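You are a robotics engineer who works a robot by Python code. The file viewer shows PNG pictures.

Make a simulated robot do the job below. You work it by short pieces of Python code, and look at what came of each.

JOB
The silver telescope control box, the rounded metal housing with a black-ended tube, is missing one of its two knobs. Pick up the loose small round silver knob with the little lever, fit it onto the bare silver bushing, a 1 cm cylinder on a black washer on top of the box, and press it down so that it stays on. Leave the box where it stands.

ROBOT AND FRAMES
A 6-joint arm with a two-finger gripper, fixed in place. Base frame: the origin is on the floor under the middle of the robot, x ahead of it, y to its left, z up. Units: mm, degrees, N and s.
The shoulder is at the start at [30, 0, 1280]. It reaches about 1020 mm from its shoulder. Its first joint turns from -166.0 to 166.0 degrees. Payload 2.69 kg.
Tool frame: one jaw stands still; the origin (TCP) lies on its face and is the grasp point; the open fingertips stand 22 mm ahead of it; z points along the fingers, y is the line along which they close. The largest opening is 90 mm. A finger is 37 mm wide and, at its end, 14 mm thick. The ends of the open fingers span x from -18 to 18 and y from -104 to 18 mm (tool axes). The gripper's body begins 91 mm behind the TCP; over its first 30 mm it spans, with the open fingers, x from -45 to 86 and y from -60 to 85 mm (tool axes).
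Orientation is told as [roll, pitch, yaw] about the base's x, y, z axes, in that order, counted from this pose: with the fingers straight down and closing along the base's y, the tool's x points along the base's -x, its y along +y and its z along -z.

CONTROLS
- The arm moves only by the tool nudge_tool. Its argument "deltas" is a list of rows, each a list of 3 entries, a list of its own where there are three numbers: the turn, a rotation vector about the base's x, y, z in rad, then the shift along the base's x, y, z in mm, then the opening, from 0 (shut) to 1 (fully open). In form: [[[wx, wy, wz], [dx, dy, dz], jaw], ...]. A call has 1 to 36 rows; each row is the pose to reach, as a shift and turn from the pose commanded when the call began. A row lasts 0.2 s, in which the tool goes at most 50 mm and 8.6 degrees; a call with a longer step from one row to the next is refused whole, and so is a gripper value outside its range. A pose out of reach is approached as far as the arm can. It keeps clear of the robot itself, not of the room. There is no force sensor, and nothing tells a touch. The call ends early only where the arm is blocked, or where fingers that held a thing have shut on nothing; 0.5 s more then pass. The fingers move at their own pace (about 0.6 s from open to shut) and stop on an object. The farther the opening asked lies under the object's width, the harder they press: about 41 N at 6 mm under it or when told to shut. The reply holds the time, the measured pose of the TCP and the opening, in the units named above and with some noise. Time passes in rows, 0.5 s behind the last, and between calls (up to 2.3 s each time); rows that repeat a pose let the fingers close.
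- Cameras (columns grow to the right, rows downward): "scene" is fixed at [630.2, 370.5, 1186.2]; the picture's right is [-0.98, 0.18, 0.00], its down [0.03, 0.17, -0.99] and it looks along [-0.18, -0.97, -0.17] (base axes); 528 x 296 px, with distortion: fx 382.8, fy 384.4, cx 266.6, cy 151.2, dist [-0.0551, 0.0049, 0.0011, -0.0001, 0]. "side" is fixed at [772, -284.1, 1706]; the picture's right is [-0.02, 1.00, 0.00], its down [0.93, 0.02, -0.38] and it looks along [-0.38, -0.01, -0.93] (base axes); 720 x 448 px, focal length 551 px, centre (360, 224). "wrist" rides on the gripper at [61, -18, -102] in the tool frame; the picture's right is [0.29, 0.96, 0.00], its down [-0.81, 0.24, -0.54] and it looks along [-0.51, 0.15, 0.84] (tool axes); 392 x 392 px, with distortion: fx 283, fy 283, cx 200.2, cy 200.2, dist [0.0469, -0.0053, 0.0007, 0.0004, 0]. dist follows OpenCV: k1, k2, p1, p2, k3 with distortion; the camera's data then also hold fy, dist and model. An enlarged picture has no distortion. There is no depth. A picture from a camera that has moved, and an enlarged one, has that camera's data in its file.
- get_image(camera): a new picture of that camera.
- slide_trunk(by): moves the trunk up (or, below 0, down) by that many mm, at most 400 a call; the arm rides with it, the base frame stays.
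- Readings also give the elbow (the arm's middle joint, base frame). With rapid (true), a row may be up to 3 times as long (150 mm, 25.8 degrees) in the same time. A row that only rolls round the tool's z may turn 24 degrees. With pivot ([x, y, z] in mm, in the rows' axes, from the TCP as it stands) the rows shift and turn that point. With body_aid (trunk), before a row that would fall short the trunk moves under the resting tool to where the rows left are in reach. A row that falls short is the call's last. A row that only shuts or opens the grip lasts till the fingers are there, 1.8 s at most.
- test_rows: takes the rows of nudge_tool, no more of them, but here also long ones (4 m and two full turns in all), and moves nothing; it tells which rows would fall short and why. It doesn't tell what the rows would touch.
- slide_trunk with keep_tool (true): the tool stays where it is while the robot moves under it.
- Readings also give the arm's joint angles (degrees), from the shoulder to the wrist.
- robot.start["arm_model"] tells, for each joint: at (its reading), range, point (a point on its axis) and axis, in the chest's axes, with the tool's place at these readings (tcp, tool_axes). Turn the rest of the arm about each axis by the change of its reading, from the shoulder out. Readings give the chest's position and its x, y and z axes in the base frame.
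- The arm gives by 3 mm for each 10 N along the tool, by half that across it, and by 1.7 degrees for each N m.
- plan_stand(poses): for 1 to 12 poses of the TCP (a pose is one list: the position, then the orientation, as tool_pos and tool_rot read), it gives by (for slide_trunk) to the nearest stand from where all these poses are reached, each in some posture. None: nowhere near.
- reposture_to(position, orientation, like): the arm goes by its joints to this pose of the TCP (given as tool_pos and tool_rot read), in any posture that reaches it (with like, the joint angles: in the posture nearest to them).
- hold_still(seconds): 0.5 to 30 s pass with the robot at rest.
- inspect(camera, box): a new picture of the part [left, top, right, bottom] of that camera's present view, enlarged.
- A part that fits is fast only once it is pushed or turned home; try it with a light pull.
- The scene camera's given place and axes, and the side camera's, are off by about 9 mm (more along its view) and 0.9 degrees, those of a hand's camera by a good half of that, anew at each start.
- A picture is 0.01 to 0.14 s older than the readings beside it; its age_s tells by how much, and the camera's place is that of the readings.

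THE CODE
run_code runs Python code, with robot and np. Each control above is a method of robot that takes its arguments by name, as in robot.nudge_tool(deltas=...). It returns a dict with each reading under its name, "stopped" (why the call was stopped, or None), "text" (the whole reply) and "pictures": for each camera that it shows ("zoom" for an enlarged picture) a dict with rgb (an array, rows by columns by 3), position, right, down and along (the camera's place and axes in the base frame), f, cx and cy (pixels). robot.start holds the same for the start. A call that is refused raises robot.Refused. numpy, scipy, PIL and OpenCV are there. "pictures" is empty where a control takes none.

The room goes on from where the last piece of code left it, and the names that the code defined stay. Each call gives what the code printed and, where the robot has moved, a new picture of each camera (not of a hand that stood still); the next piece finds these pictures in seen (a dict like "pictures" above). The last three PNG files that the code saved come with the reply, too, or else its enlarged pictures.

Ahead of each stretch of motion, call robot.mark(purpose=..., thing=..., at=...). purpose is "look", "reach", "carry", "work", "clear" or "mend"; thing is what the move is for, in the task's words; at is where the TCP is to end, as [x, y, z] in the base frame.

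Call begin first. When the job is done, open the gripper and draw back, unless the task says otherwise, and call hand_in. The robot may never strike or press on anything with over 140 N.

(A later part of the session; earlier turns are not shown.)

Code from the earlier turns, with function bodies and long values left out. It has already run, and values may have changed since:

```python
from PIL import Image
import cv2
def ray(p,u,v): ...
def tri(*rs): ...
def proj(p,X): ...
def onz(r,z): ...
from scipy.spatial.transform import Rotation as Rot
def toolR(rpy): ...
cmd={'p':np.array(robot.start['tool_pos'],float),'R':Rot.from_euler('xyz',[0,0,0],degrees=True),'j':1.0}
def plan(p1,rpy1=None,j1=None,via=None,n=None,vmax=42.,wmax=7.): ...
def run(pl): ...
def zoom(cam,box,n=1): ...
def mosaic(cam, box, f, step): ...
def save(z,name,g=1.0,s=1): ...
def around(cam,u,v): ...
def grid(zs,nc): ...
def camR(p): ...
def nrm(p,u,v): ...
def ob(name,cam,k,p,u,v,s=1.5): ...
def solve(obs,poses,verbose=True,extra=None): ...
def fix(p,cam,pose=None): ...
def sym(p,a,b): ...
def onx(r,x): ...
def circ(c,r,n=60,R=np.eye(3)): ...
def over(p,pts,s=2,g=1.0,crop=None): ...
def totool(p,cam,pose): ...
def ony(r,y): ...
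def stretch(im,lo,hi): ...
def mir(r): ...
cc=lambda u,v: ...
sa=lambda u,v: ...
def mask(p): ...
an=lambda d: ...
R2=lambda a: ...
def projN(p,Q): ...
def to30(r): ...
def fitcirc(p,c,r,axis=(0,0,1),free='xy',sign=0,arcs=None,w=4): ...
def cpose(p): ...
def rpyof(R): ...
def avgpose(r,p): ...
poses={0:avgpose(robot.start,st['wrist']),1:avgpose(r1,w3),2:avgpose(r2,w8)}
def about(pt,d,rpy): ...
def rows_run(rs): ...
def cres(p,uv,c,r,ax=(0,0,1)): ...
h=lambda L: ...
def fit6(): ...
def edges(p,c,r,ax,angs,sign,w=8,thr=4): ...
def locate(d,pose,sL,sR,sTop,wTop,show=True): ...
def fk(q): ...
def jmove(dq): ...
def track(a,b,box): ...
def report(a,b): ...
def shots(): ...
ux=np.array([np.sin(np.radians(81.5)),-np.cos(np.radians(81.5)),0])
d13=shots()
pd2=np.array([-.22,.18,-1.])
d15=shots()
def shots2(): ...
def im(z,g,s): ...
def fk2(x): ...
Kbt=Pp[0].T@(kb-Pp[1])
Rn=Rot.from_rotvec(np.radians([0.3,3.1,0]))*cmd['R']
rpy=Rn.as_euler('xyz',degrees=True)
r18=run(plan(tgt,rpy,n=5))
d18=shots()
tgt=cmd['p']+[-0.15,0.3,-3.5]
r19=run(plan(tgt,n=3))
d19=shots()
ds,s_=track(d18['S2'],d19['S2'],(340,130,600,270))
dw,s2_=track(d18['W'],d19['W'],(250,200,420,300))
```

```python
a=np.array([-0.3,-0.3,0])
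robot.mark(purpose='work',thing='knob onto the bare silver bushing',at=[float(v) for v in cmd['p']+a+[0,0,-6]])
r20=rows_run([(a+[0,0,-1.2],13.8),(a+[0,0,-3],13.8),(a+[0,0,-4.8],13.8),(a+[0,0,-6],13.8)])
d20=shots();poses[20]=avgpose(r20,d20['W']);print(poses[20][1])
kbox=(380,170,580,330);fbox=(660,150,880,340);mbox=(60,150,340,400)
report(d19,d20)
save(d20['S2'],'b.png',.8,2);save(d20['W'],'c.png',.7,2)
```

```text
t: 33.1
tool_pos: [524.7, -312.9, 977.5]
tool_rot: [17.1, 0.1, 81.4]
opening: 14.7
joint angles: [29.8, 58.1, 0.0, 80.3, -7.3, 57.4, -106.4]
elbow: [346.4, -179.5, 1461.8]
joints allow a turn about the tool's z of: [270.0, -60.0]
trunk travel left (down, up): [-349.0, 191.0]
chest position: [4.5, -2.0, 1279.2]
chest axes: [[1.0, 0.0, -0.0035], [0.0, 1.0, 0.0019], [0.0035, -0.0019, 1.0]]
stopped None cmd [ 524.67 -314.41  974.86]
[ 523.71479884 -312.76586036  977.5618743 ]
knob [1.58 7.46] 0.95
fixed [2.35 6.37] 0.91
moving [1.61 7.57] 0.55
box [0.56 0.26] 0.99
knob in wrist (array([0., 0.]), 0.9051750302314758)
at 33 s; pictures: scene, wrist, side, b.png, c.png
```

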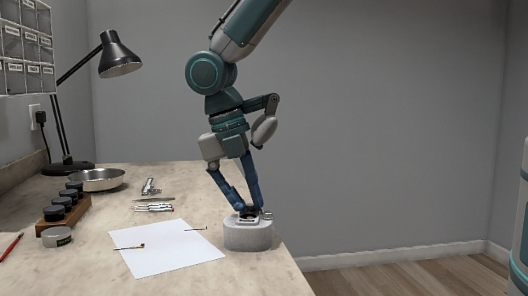

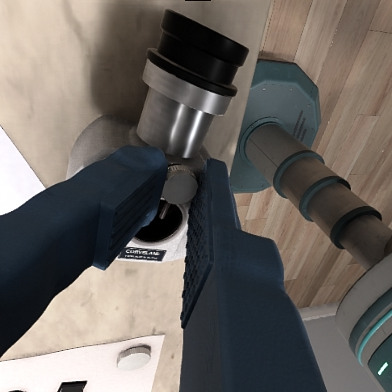

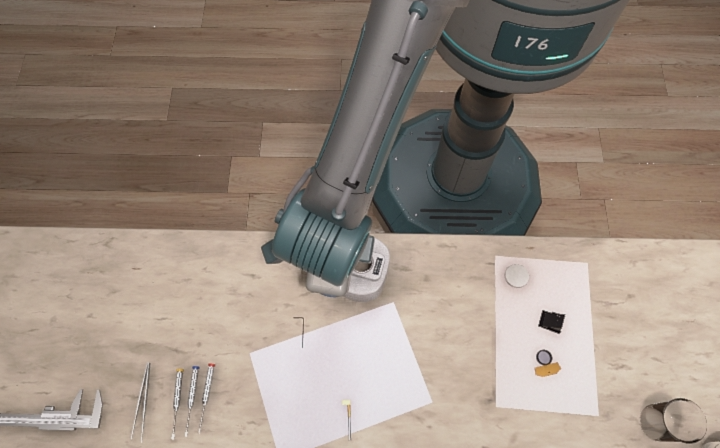

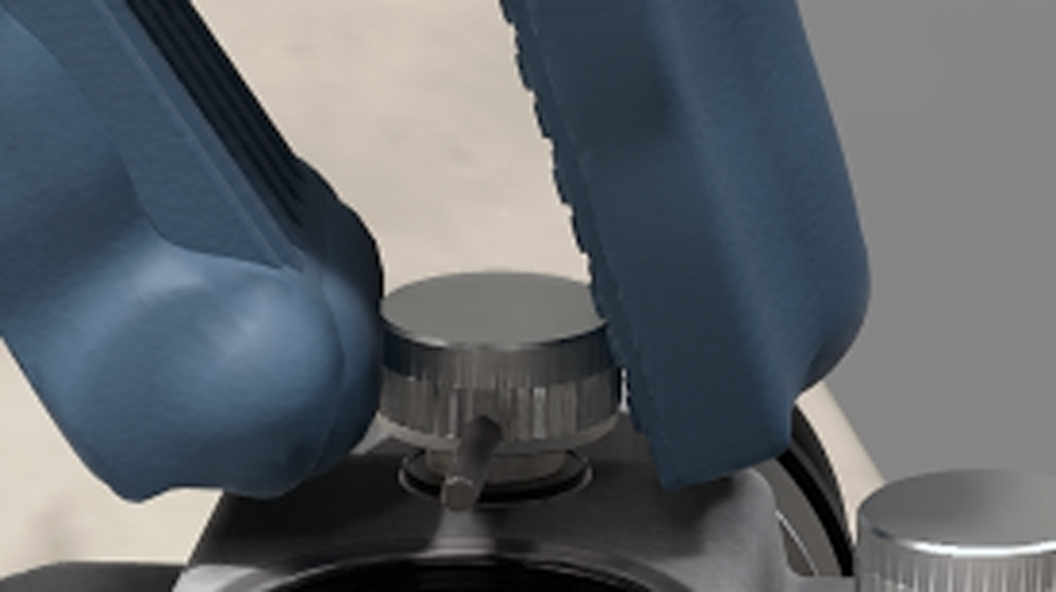

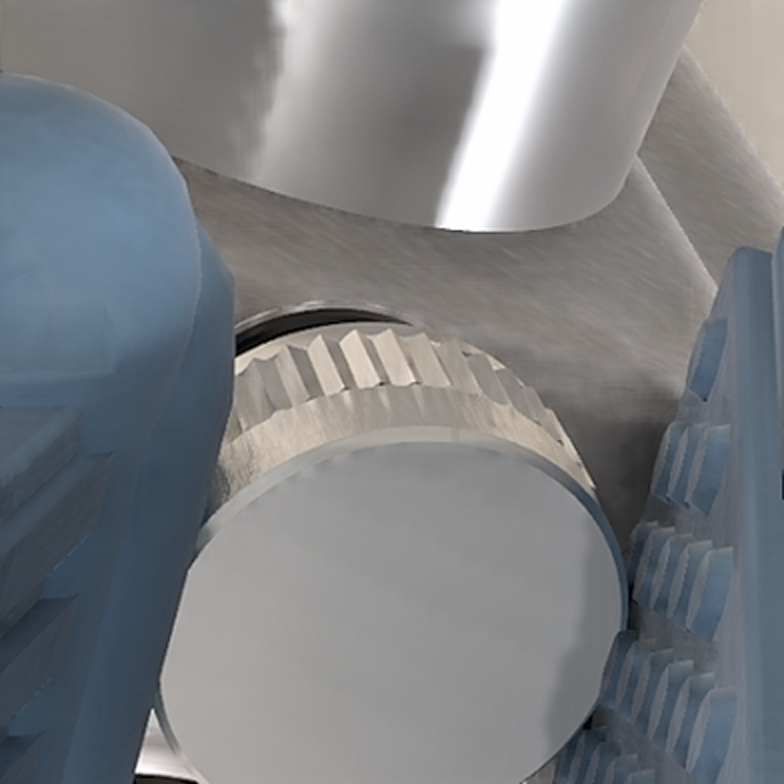

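```python
rpy=[14,0,81.5]
tgt=about([0,0,22],11.3*ux+[0,-0.5,10.0],rpy)
rows,c=plan(tgt,rpy,18.5/90,via=[cmd['p']+[0,0,14],tgt+[0,0,3]-3*ux],n=6)
rows=[[[0.,0.,0.],[0.,0.,0.],18.5/90]]+[[r_[0],r_[1],18.5/90] for r_ in rows]
robot.mark(purpose='work',thing='press the knob down on the bushing',at=[float(a) for a in tgt])
r21=run((rows,c))
d21=shots();poses[21]=avgpose(r21,d21['W']);print(poses[21][1],poses[21][1]+poses[21][0]@[0,0,22])
w21=zoom('wrist',[140,120,240,220],3)
Image.fromarray(np.vstack([im(d21['S2'],.7,2),im(d13['S2'],.7,2)])).save('b.png');save(w21,'c.png',.7,2)
```

```text
t: 35.0
tool_pos: [533.3, -315.6, 987.7]
tool_rot: [14.0, 0.0, 81.3]
opening: 18.1
joint angles: [30.0, 56.7, 0.0, 80.6, -6.2, 55.8, -107.3]
elbow: [343.4, -182.1, 1469.3]
joints allow a turn about the tool's z of: [280.0, -60.0]
trunk travel left (down, up): [-349.0, 191.0]
chest position: [4.4, -1.9, 1279.2]
chest axes: [[1.0, 0.0, -0.0034], [0.0, 1.0, 0.0018], [0.0034, -0.0018, 1.0]]
stopped None cmd [ 534.7  -316.47  985.19]
[ 533.60397754 -315.36103339  987.231946  ] [ 528.31815491 -314.58135351  965.8906204 ]
at 35 s; pictures: scene, wrist, side, b.png, c.png
```

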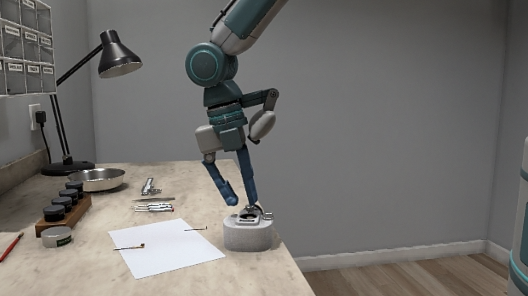

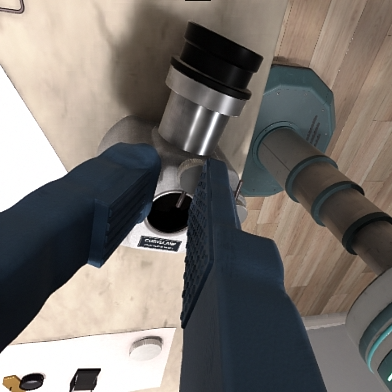

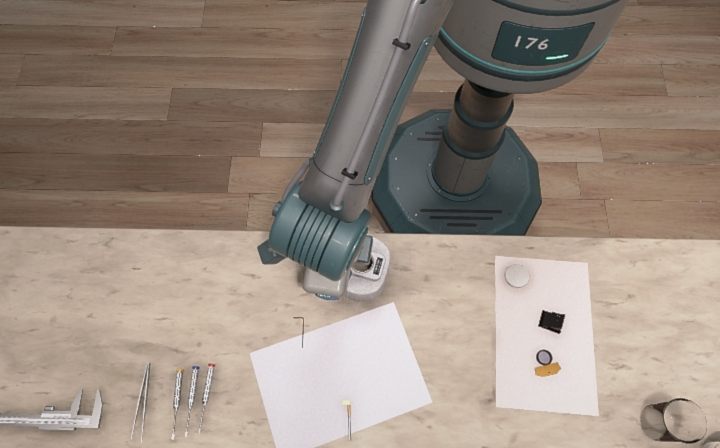

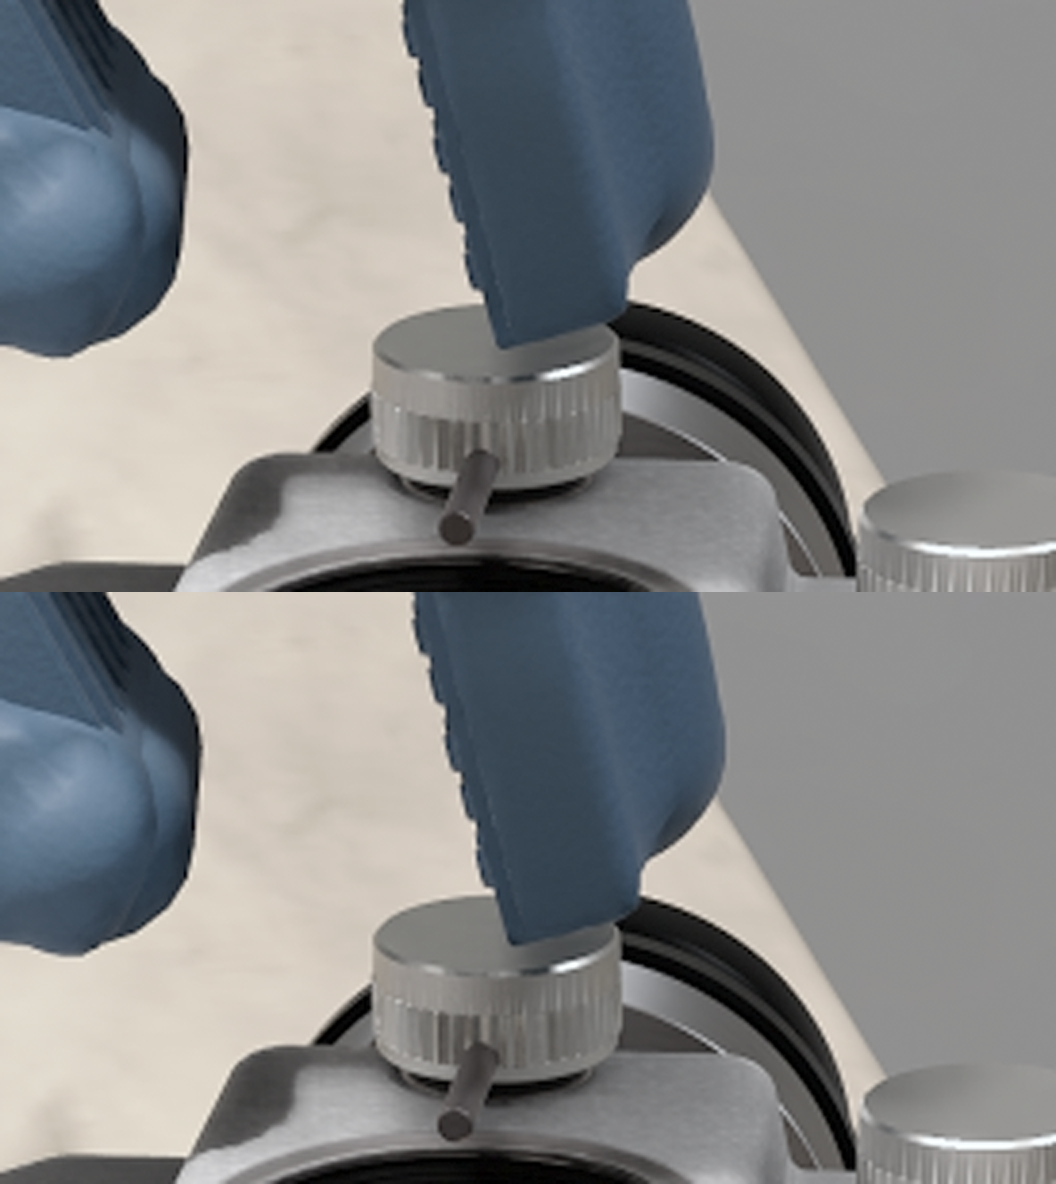

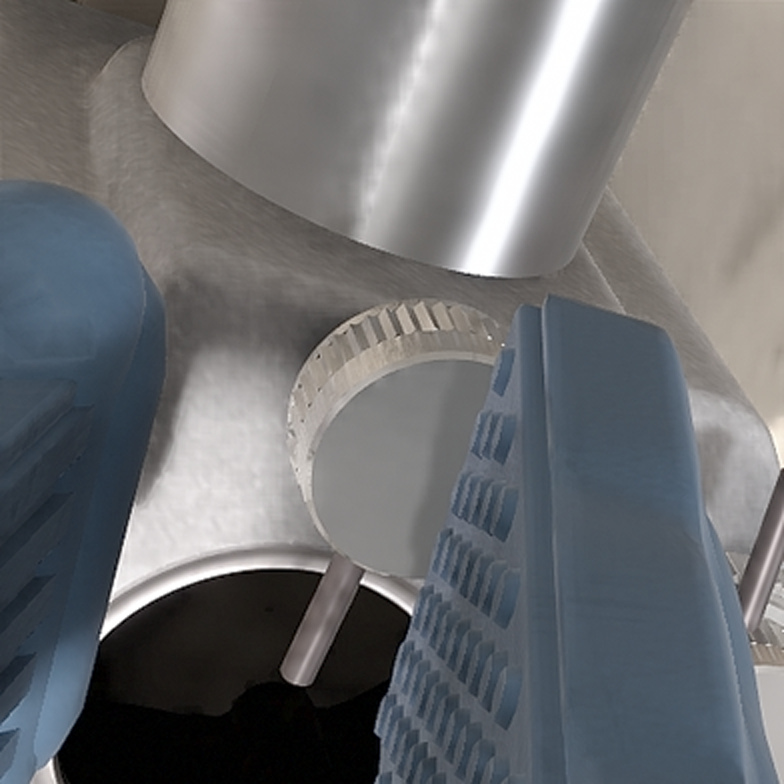

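```python
p_hov=cmd['p'].copy()
a=np.array([0.,0,-4.7])
robot.mark(purpose='work',thing='press the knob down on the bushing',at=[float(v) for v in cmd['p']+a+16.5*pd2])
r22=rows_run([(a*.3,18.5),(a*.75,18.5),(a+1.5*pd2,18.5),(a+5*pd2,18.5),(a+8.5*pd2,18.5),(a+12*pd2,18.5),(a+15*pd2,18.5),(a+16.5*pd2,18.5)])
d22=shots();poses[22]=avgpose(r22,d22['W']);print(poses[22][1],poses[22][1]+poses[22][0]@[0,0,22])
kbox=(380,400,620,560);fbox=(420,100,740,300);mbox=(10,100,220,370)
report(d21,d22)
save(d22['S'],'a.png',.8,2);save(d22['S2'],'b.png',.7,2)
```

```text
t: 36.9
tool_pos: [534.8, -315.4, 981.7]
tool_rot: [13.8, 0.5, 81.5]
opening: 18.1
joint angles: [29.8, 57.6, 0.0, 80.0, -6.6, 55.1, -106.8]
elbow: [345.4, -181.7, 1464.0]
joints allow a turn about the tool's z of: [280.0, -60.0]
trunk travel left (down, up): [-349.0, 191.0]
chest position: [1.2, 0.1, 1279.1]
chest axes: [[1.0, -0.0001, -0.0011], [0.0001, 1.0, 0.0006], [0.0011, -0.0006, 1.0]]
stopped None cmd [ 531.07 -313.5   963.99]
[ 534.79962359 -315.10851371  980.9367092 ] [ 529.57667192 -314.52531448  959.57364166]
knob [-0.28  0.6 ] 0.72
fixed [-2.42  1.16] 0.69
moving [-0.7   5.62] 0.86
box [0. 0.] 1.0
knob in wrist (array([224. , -30.5]), 0.8436074256896973)
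at 37 s; pictures: scene, wrist, side, a.png, b.png
```

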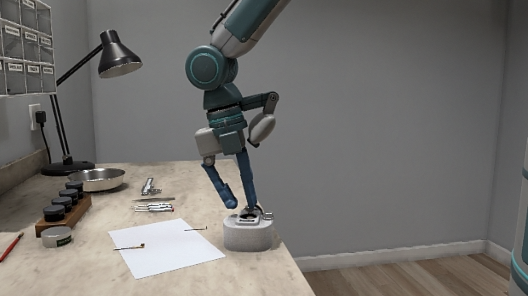

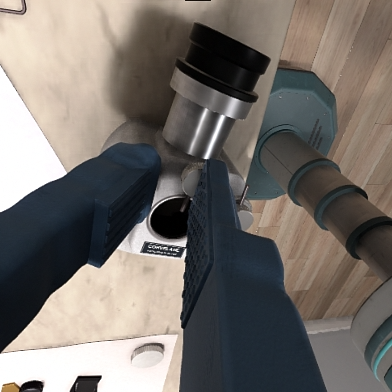

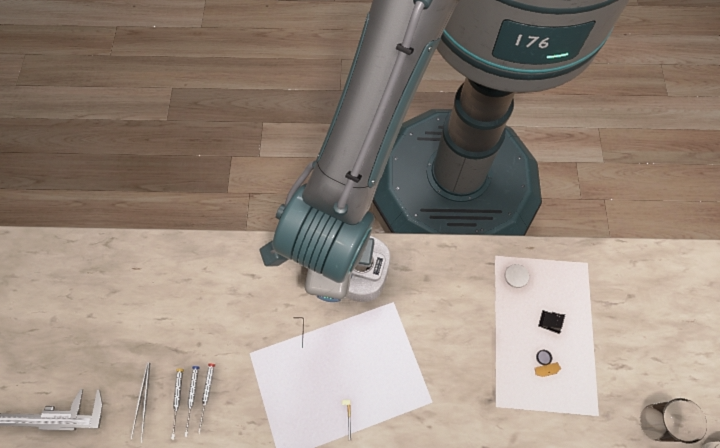

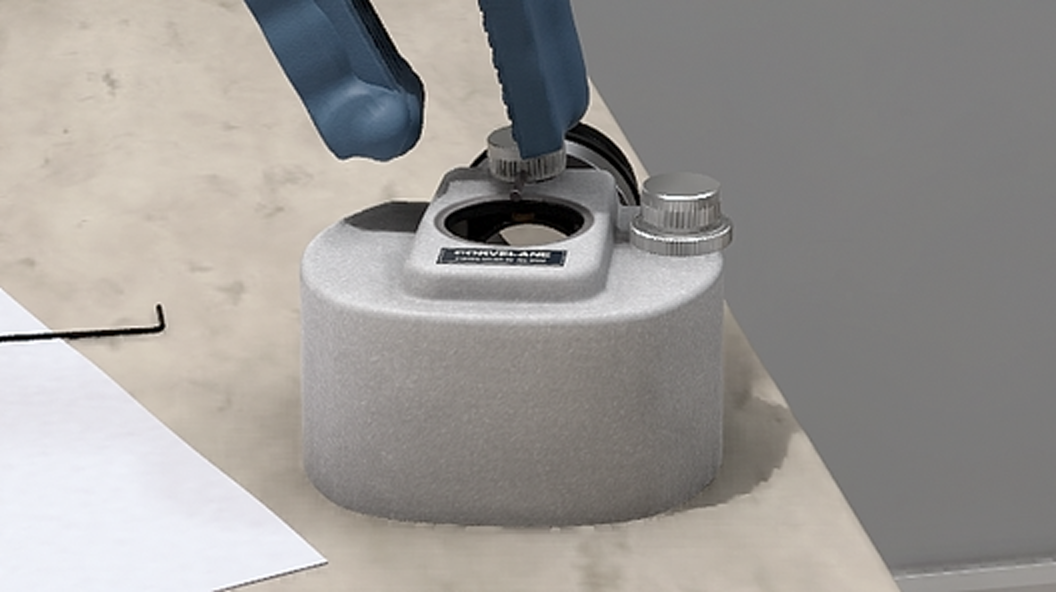

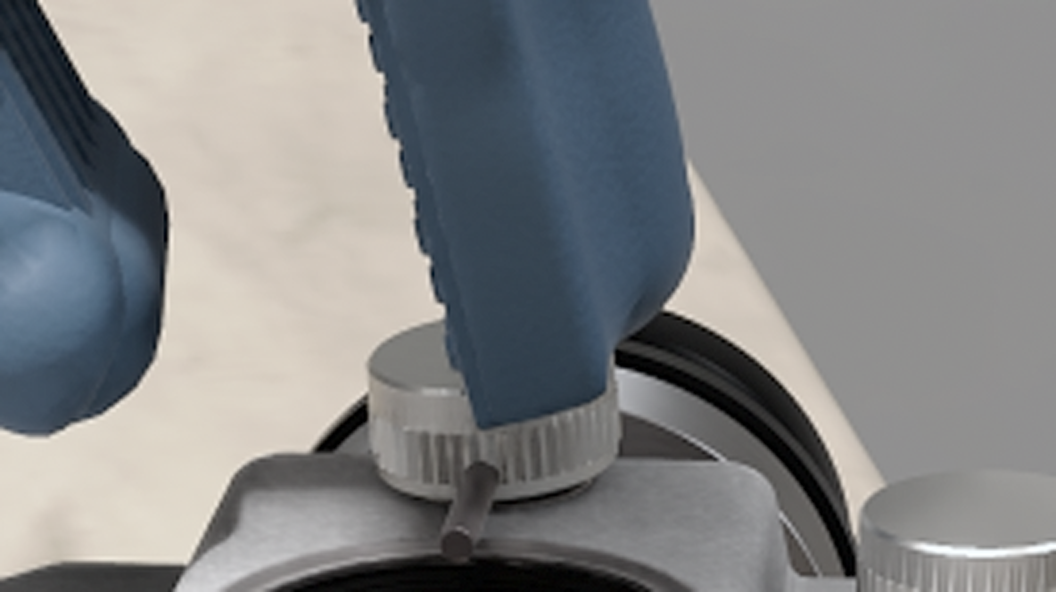

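```python
p0=cmd['p'].copy();g=np.array([522.0,-315.2,974.4]);ph=p_hov+[-.5,0,-.5]
way=[(p0-3*pd2,18.5),(p0-10*pd2,18.5),(p0-16.5*pd2,18.5),(ph,18.5),(ph-5*ux+[0,0,1],22.3),(ph-11*ux+[0,0,0],22.3),(g+[0,0,7.5],22.3),(g+[0,0,2.5],22.3),(g,22.3)]
robot.mark(purpose='reach',thing='knob on the bushing, for a light pull',at=[float(v) for v in g])
r23=rows_run([(p-p0,j) for p,j in way])
d23=shots();poses[23]=avgpose(r23,d23['W']);print(poses[23][1],poses[23][1]+poses[23][0]@[0,0,22])
kbox=(400,300,600,550);fbox=(680,280,920,450);mbox=(20,250,300,480)
report(d15,d23)
save(d23['S2'],'b.png',.7,2);w23=zoom('wrist',[130,130,230,230],2);save(w23,'c.png',.7,2)
```

```text
t: 39.1
tool_pos: [522.0, -313.6, 976.6]
tool_rot: [13.9, 0.2, 81.5]
opening: 22.1
joint angles: [30.5, 56.5, 0.0, 83.4, -6.5, 53.1, -107.4]
elbow: [339.6, -180.3, 1472.8]
joints allow a turn about the tool's z of: [280.0, -60.0]
trunk travel left (down, up): [-349.0, 191.0]
chest position: [3.7, -2.7, 1280.0]
chest axes: [[1.0, 0.0, -0.0035], [0.0, 1.0, 0.0018], [0.0035, -0.0018, 1.0]]
stopped None cmd [ 522.  -315.2  974.4]
[ 522.09311803 -313.16437509  977.01325689] [ 516.83659504 -312.44586252  955.66254951]
knob [-0.04 -0.07] 0.96
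fixed [-1.26 -1.99] 0.98
moving [-1.4 -1.8] 1.0
box [-0.04 -0.07] 0.97
knob in wrist (array([12. , 65.5]), 0.9717243909835815)
at 39 s; pictures: scene, wrist, side, b.png, c.png
```

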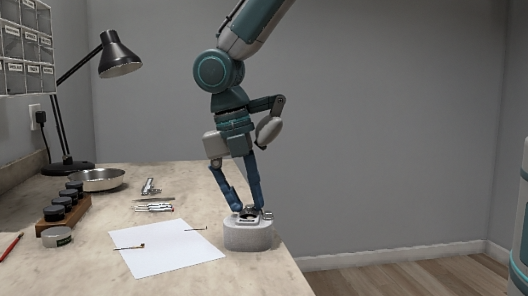

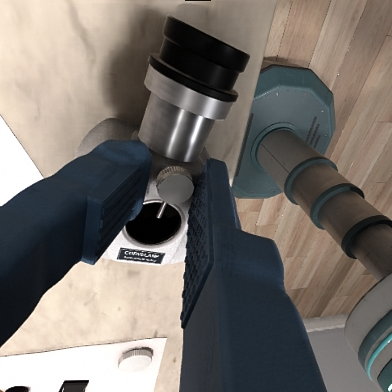

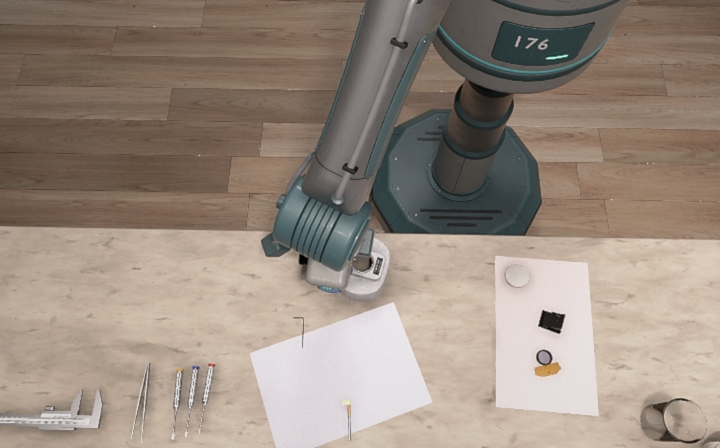

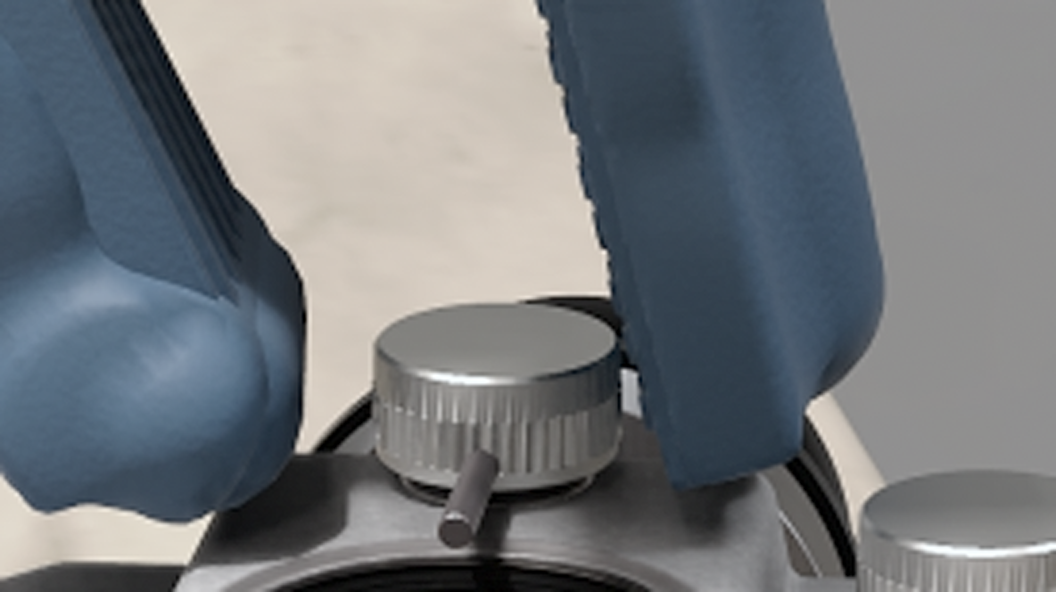

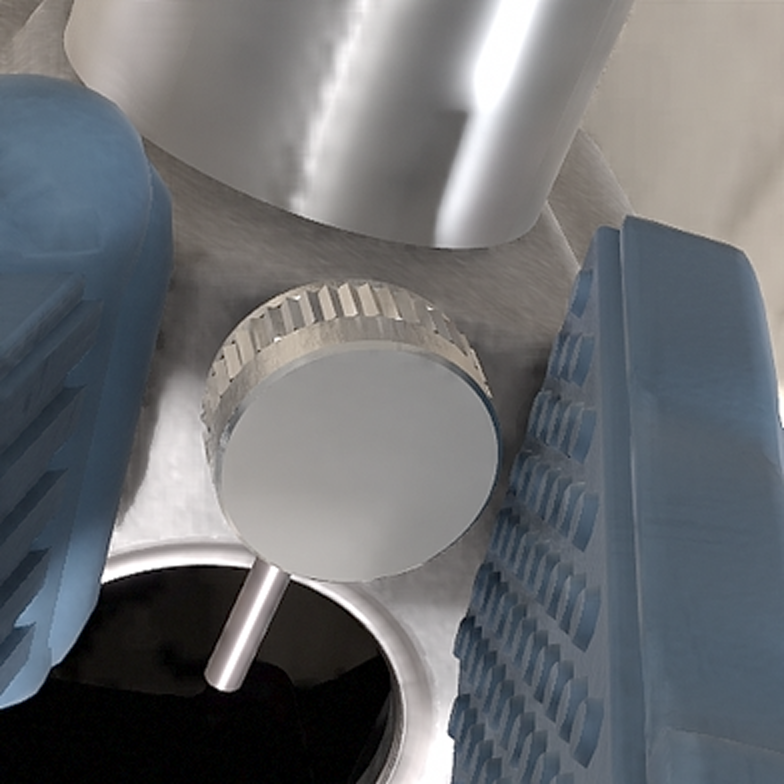

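```python
a=1.0*ux+[0,0,-2.4]
robot.mark(purpose='work',thing='light pull on the knob',at=[float(v) for v in cmd['p']+a])
r24=rows_run([(a*[.7,.7,.3],18.3),(a,18.3),(a,14.3),(a,14.3)])
d24=shots();poses[24]=avgpose(r24,d24['W']);print(poses[24][1],poses[24][1]+poses[24][0]@[0,0,22])
report(d23,d24)
save(d24['S2'],'b.png',.7,2);w24=zoom('wrist',[130,130,230,230],2);save(w24,'c.png',.7,2)
```

```text
t: 40.1
tool_pos: [523.2, -314.1, 974.2]
tool_rot: [14.0, 0.1, 81.5]
opening: 15.1
joint angles: [30.4, 56.8, 0.0, 83.0, -6.5, 53.2, -107.4]
elbow: [342.6, -185.6, 1471.0]
joints allow a turn about the tool's z of: [280.0, -60.0]
trunk travel left (down, up): [-349.0, 191.0]
chest position: [3.5, -2.7, 1280.0]
chest axes: [[1.0, 0.0, -0.0034], [0.0, 1.0, 0.0019], [0.0034, -0.0019, 1.0]]
stopped None cmd [ 522.99 -315.35  972.  ]
[ 522.81629474 -313.68199871  974.38056401] [ 517.54135819 -312.92326424  953.03579026]
knob [ 0.21 -0.07] 0.85
fixed [0.67 1.31] 0.94
moving [ 5.61 -0.56] 0.97
box [0.04 0.  ] 1.0
knob in wrist (array([32. , 24.5]), 0.8559831380844116)
at 40 s; pictures: scene, wrist, side, b.png, c.png
```

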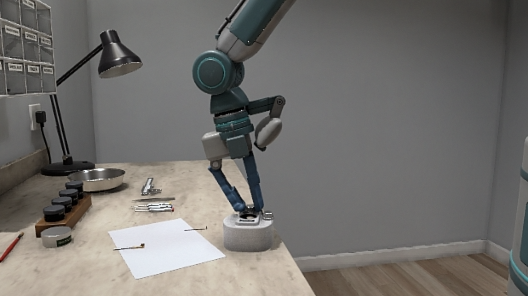

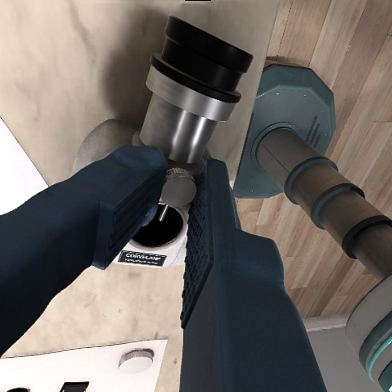

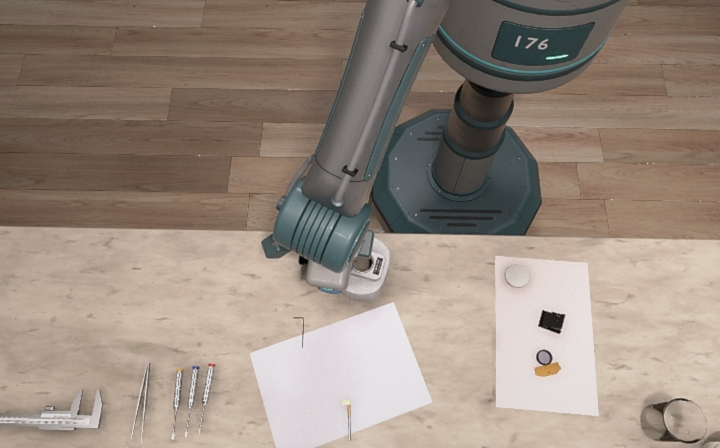

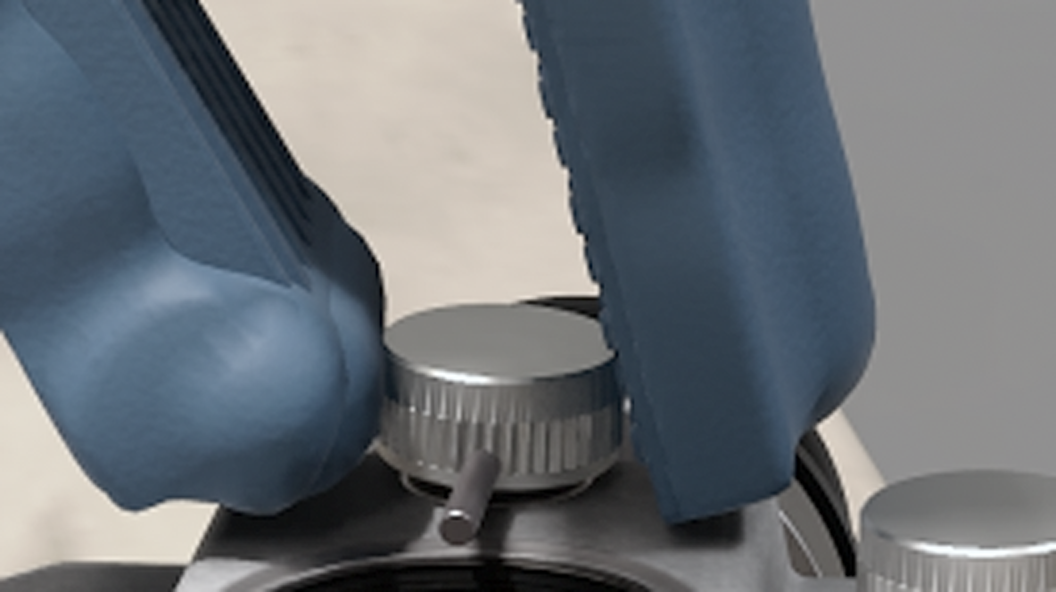

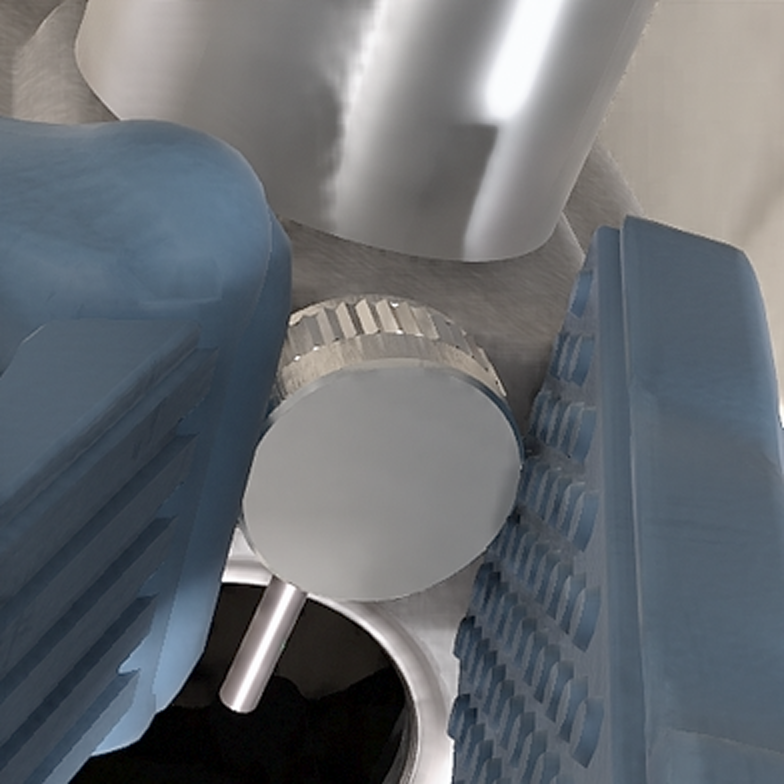

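```python
robot.mark(purpose='work',thing='light pull on the knob',at=[float(v) for v in cmd['p']+[0,0,2]])
r25=rows_run([([0,0,1.0],14.3),([0,0,2.0],14.3)])
d25=shots();poses[25]=avgpose(r25,d25['W']);print(poses[25][1])
fbox=(640,200,900,450);mbox=(60,200,360,500)
report(d24,d25)
def boxrep(a,b):
    for n,box in (('left base',(290,430,420,540)),('right base',(640,440,740,520)),('knob2',(630,160,750,260)),('label',(430,240,580,275))):
        d,s=track(a['S'],b['S'],box);print(n,(d/2*720/a['S']['f']).round(2),round(s,2))
boxrep(d24,d25)
Image.fromarray(np.vstack([im(d24['S2'],.7,2)[200:],im(d25['S2'],.7,2)[200:]])).save('b.png');w25=zoom('wrist',[130,130,230,230],2);save(w25,'c.png',.7,2)
```

```text
t: 40.9
tool_pos: [522.6, -315.0, 974.2]
tool_rot: [14.1, -0.1, 81.5]
opening: 15.1
joint angles: [30.6, 56.8, 0.0, 83.0, -6.4, 53.3, -107.6]
elbow: [339.9, -182.7, 1469.2]
joints allow a turn about the tool's z of: [280.0, -60.0]
trunk travel left (down, up): [-349.0, 191.0]
chest position: [3.7, -2.6, 1280.0]
chest axes: [[1.0, 0.0001, -0.0035], [-0.0001, 1.0, 0.0018], [0.0035, -0.0018, 1.0]]
stopped None cmd [ 522.99 -315.35  974.  ]
[ 522.30346491 -314.51518703  974.28265208]
knob [ 0.04 -0.34] 0.98
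fixed [ 0.11 -0.45] 0.99
moving [ 0.07 -0.37] 1.0
box [-0.14 -0.15] 0.98
knob in wrist (array([-0.5, -0.5]), 0.9847074747085571)
left base [-0.33 -0.33] 0.99
right base [-0.45 -0.11] 0.98
knob2 [ 0.   -0.11] 0.91
label [-0.22 -0.22] 0.95
at 41 s; pictures: scene, wrist, side, b.png, c.png
```

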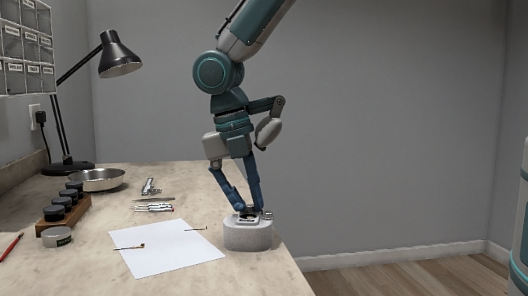

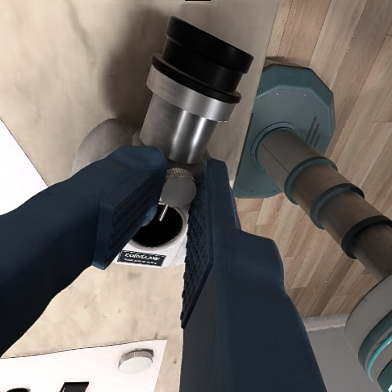

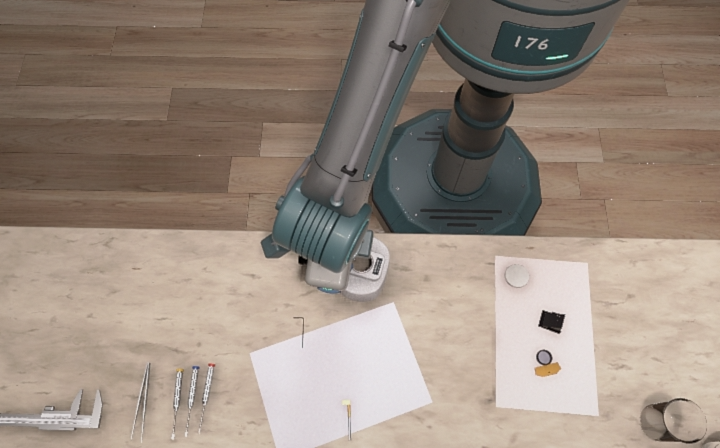

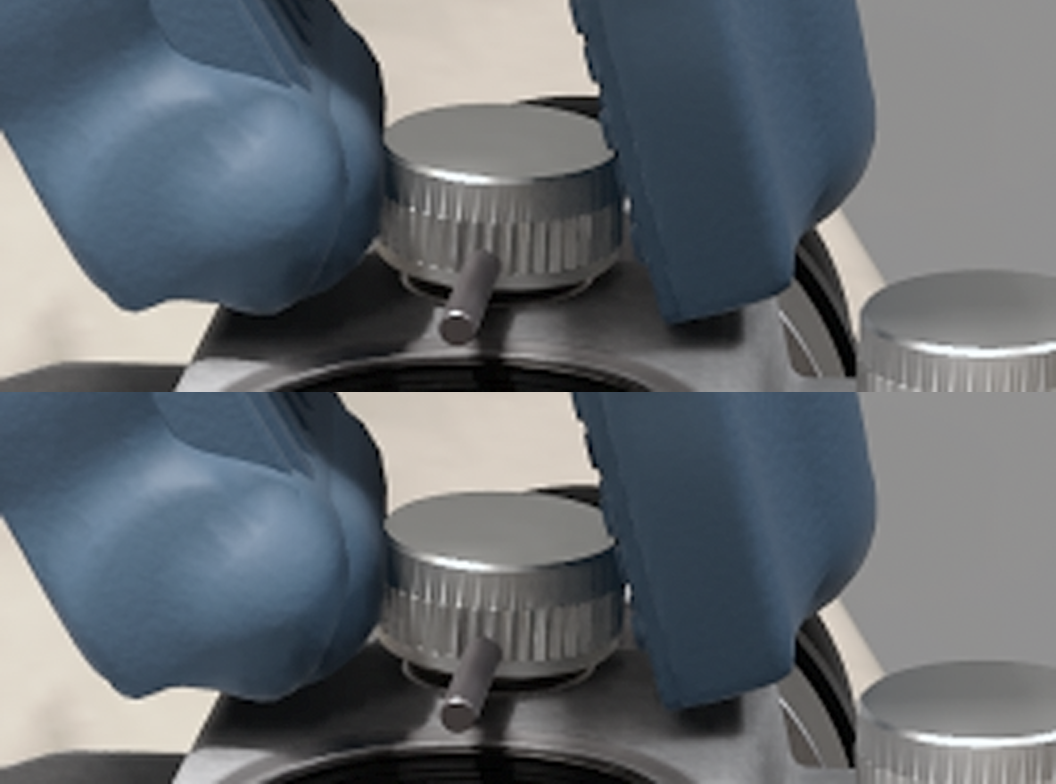

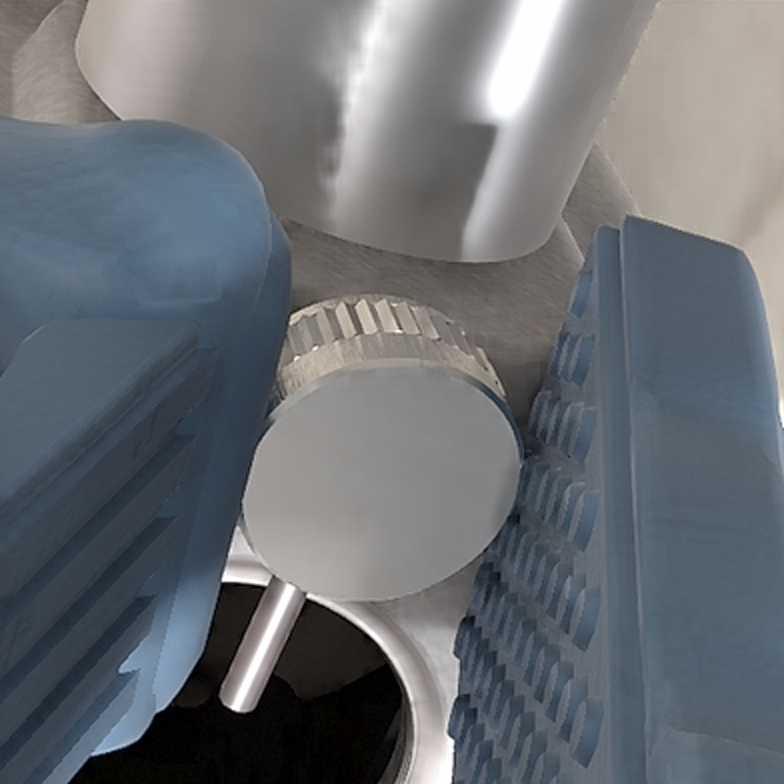

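```python
def ecc(a,b,box,s=2):
    A=np.asarray(a['rgb'],np.float32).mean(2);Bm=np.asarray(b['rgb'],np.float32).mean(2)
    x0,y0,x1,y1=[v//s for v in box];Wm=np.array([[1,0,x0],[0,1,y0]],np.float32)
    c,Wm=cv2.findTransformECC(A[y0:y1,x0:x1],Bm,Wm,cv2.MOTION_TRANSLATION,(3,100,1e-6),None,3)
    return np.array([Wm[0,2]-x0,Wm[1,2]-y0]),round(c,3)
for n,box in (('knob',(400,300,600,450)),('washer',(500,480,600,510)),('hole rim',(280,550,720,590)),('deck left',(0,545,200,590)),('knob2',(870,465,1050,585)),('tube right',(795,440,860,560))):
    d,c=ecc(d24['S2'],d25['S2'],box);print('scene',n,(d*723/d24['S2']['f']).round(2),c)
for n,box in (('left base',(290,430,420,540)),('mid base',(440,500,600,545)),('right base',(640,440,740,520)),('label',(430,240,580,275))):
    d,c=ecc(d24['S'],d25['S'],box);print('scene',n,(d*700/d24['S']['f']).round(2),c)
for n,box in (('knob',(290,290,510,420)),('tube',(400,150,640,280)),('hole',(320,600,440,760))):
    d,c=ecc(w24,w25,box);print('wrist',n,(d*135/w24['f']).round(2),c)
print('actual-cmd z',poses[24][1][2]-972,poses[25][1][2]-974)
```

```text
scene knob [ 0.07 -0.3 ] 0.981
scene washer [ 0.13 -0.28] 0.993
scene hole rim [-0.01 -0.19] 0.994
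scene deck left [-0.03 -0.22] 0.997
scene knob2 [-0.11 -0.13] 0.99
scene tube right [ 0.18 -0.46] 0.976
scene left base [-0.19 -0.28] 0.993
scene mid base [-2.72 -0.38] 0.976
scene right base [-0.32 -0.21] 0.991
scene label [-0.21 -0.22] 0.982
wrist knob [-0.02 -0.01] 0.987
wrist tube [-0.07  0.07] 0.996
wrist hole [-0.24 -0.03] 0.998
actual-cmd z 2.3805640114819653 0.28265207542210646
at 41 s; pictures: none, as the robot has not moved
```

```python
sA=zoom('side',[350,230,410,305],3)
robot.mark(purpose='work',thing='light pull on the knob',at=[float(v) for v in cmd['p']+[0,0,1.3]])
r26=rows_run([([0,0,.7],14.3),([0,0,1.3],14.3)])
d26=shots();poses[26]=avgpose(r26,d26['W']);print(poses[26][1]);sB=zoom('side',[350,230,410,305],3)
report(d25,d26);boxrep(d25,d26)
w26=zoom('wrist',[130,130,230,230],2)
Image.fromarray(np.vstack([im(d24['S2'],.7,2)[200:],im(d26['S2'],.7,2)[200:]])).save('b.png');save(w26,'c.png',.7,2);save(d26['S'],'a.png',.8,2)
for n,box in (('knob',(290,290,510,420)),('tube',(400,150,640,280)),('hole',(320,600,440,760))):
    d,c=track(w25,w26,box);print('wrist',n,(d/2*135/w24['f']).round(2),c)
```

```text
t: 41.6
tool_pos: [522.6, -314.4, 976.3]
tool_rot: [14.0, 0.0, 81.5]
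opening: 15.1
joint angles: [30.5, 56.7, 0.0, 83.0, -6.4, 53.4, -107.5]
elbow: [344.1, -184.5, 1468.9]
joints allow a turn about the tool's z of: [280.0, -60.0]
trunk travel left (down, up): [-349.0, 191.0]
chest position: [3.5, -2.6, 1280.0]
chest axes: [[1.0, 0.0, -0.0034], [0.0, 1.0, 0.0018], [0.0034, -0.0018, 1.0]]
stopped None cmd [ 522.99 -315.35  975.3 ]
[ 521.95592206 -314.1046243   976.50349779]
knob [ 0.   -1.99] 0.78
fixed [-0.46 -1.57] 0.96
moving [-0.04 -2.06] 1.0
box [-0.11 -0.11] 0.99
knob in wrist (array([ 0. , -0.5]), 0.9681729674339294)
left base [-0.33 -0.33] 0.99
right base [-0.45 -0.11] 0.99
knob2 [ 0.   -0.11] 0.92
label [-0.22 -0.22] 0.95
wrist knob [0. 0.] 0.9319738745689392
wrist tube [-1.03 -0.82] 0.8642858862876892
wrist hole [-0.21 -1.06] 0.9703499674797058
at 42 s; pictures: scene, wrist, side, b.png, c.png, a.png
```

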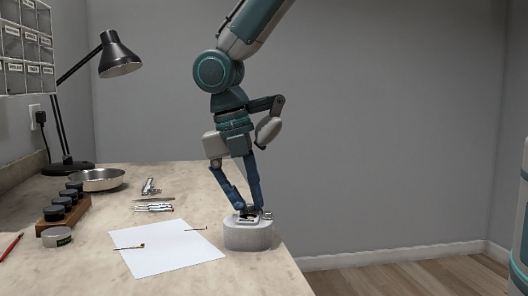

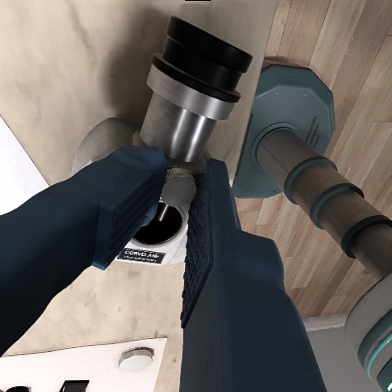

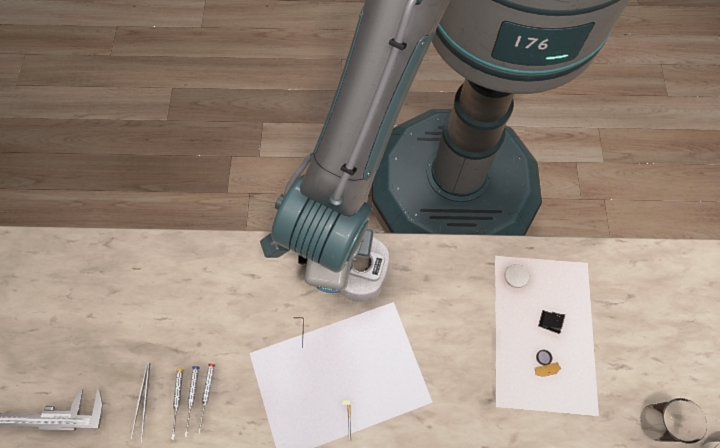

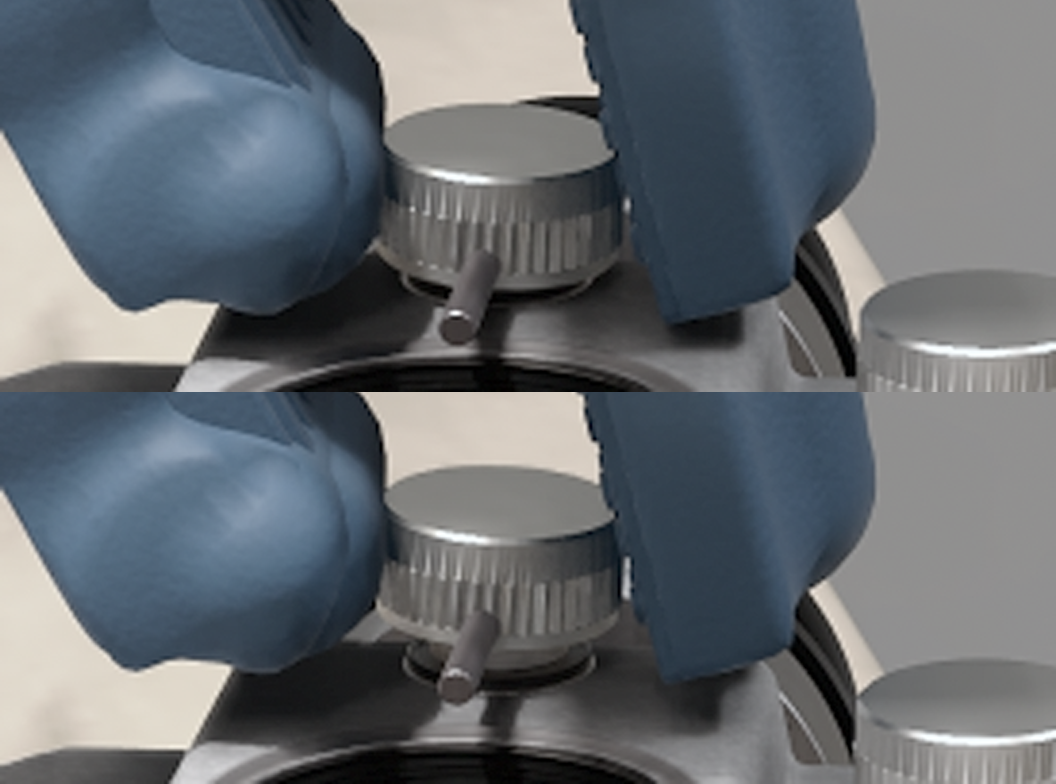

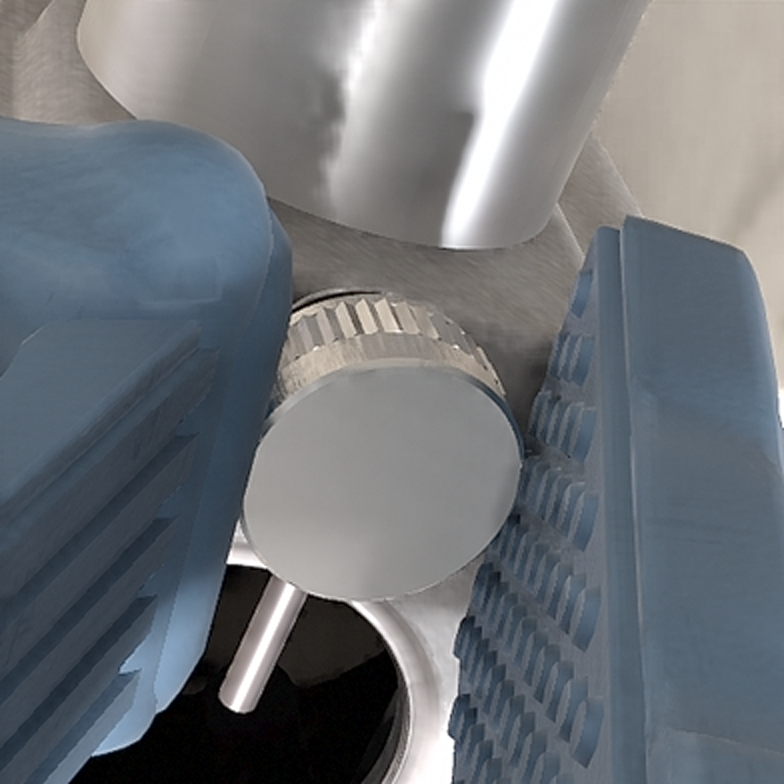

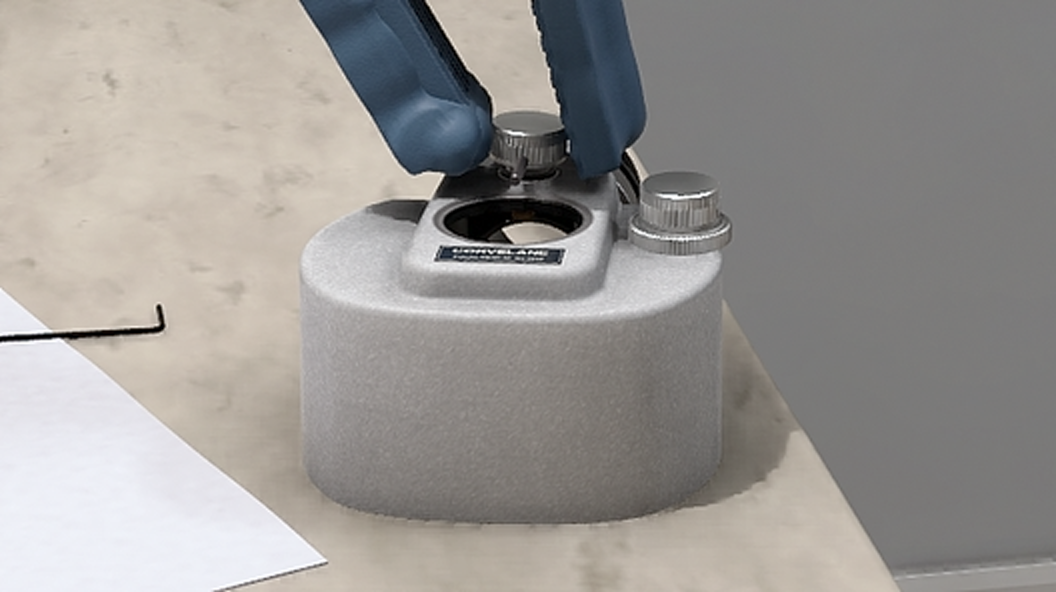

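```python
feats=(('washer',(500,484,600,510)),('hole rim',(280,550,720,590)),('deck left',(0,545,200,590)),('knob2',(870,465,1050,585)),('tube right',(795,440,860,560)))
for n,box in feats:
    print('scene',n,[(ecc(d24['S2'],d['S2'],box)[0]*723/d24['S2']['f']).round(2) for d in (d23,d25,d26)])
for n,box in (('left base',(290,430,420,540)),('right base',(640,440,740,520)),('label',(430,240,580,275)),('knob2',(630,160,750,260))):
    print('scene',n,[(ecc(d24['S'],d['S'],box)[0]*700/d24['S']['f']).round(2) for d in (d23,d25,d26)])
Image.fromarray(np.vstack([im(sA,1,1),im(sB,1,1)])).save('a.png')
Image.fromarray(np.vstack([im(d['S2'],.6,4)[560:1184,600:1800][::1] for d in (d24,d25)])).save('b.png')
for box in ((300,140,390,280),(380,100,440,300),(250,330,400,420)):
    print(box,(ecc(sA,sB,box,1)[0]*790/sA['f']).round(2))
```

```text
scene washer [array([ 0.08, -0.07], dtype=float32), array([ 0.17, -0.28], dtype=float32), array([-1.18, -0.87], dtype=float32)]
scene hole rim [array([-0.06, -0.02], dtype=float32), array([-0.01, -0.19], dtype=float32), array([ 0.16, -0.37], dtype=float32)]
scene deck left [array([-0.04,  0.03], dtype=float32), array([-0.03, -0.22], dtype=float32), array([-0.02, -0.44], dtype=float32)]
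scene knob2 [array([-0.03, -0.  ], dtype=float32), array([-0.11, -0.13], dtype=float32), array([-0.22, -0.24], dtype=float32)]
scene tube right [array([-0.05, -0.01], dtype=float32), array([ 0.18, -0.46], dtype=float32), array([ 0.34, -0.81], dtype=float32)]
scene left base [array([ 0.01, -0.04], dtype=float32), array([-0.19, -0.28], dtype=float32), array([-0.48, -0.59], dtype=float32)]
scene right base [array([-0.05, -0.03], dtype=float32), array([-0.32, -0.21], dtype=float32), array([-0.65, -0.33], dtype=float32)]
scene label [array([-0.03,  0.01], dtype=float32), array([-0.21, -0.22], dtype=float32), array([-0.39, -0.4 ], dtype=float32)]
scene knob2 [array([-0.01, -0.01], dtype=float32), array([ 0.16, -0.15], dtype=float32), array([ 0.25, -0.28], dtype=float32)]
(300, 140, 390, 280) [-0.48  0.11]
(380, 100, 440, 300) [-0.41  0.09]
(250, 330, 400, 420) [-0.6   0.04]
at 42 s; pictures: a.png, b.png
```

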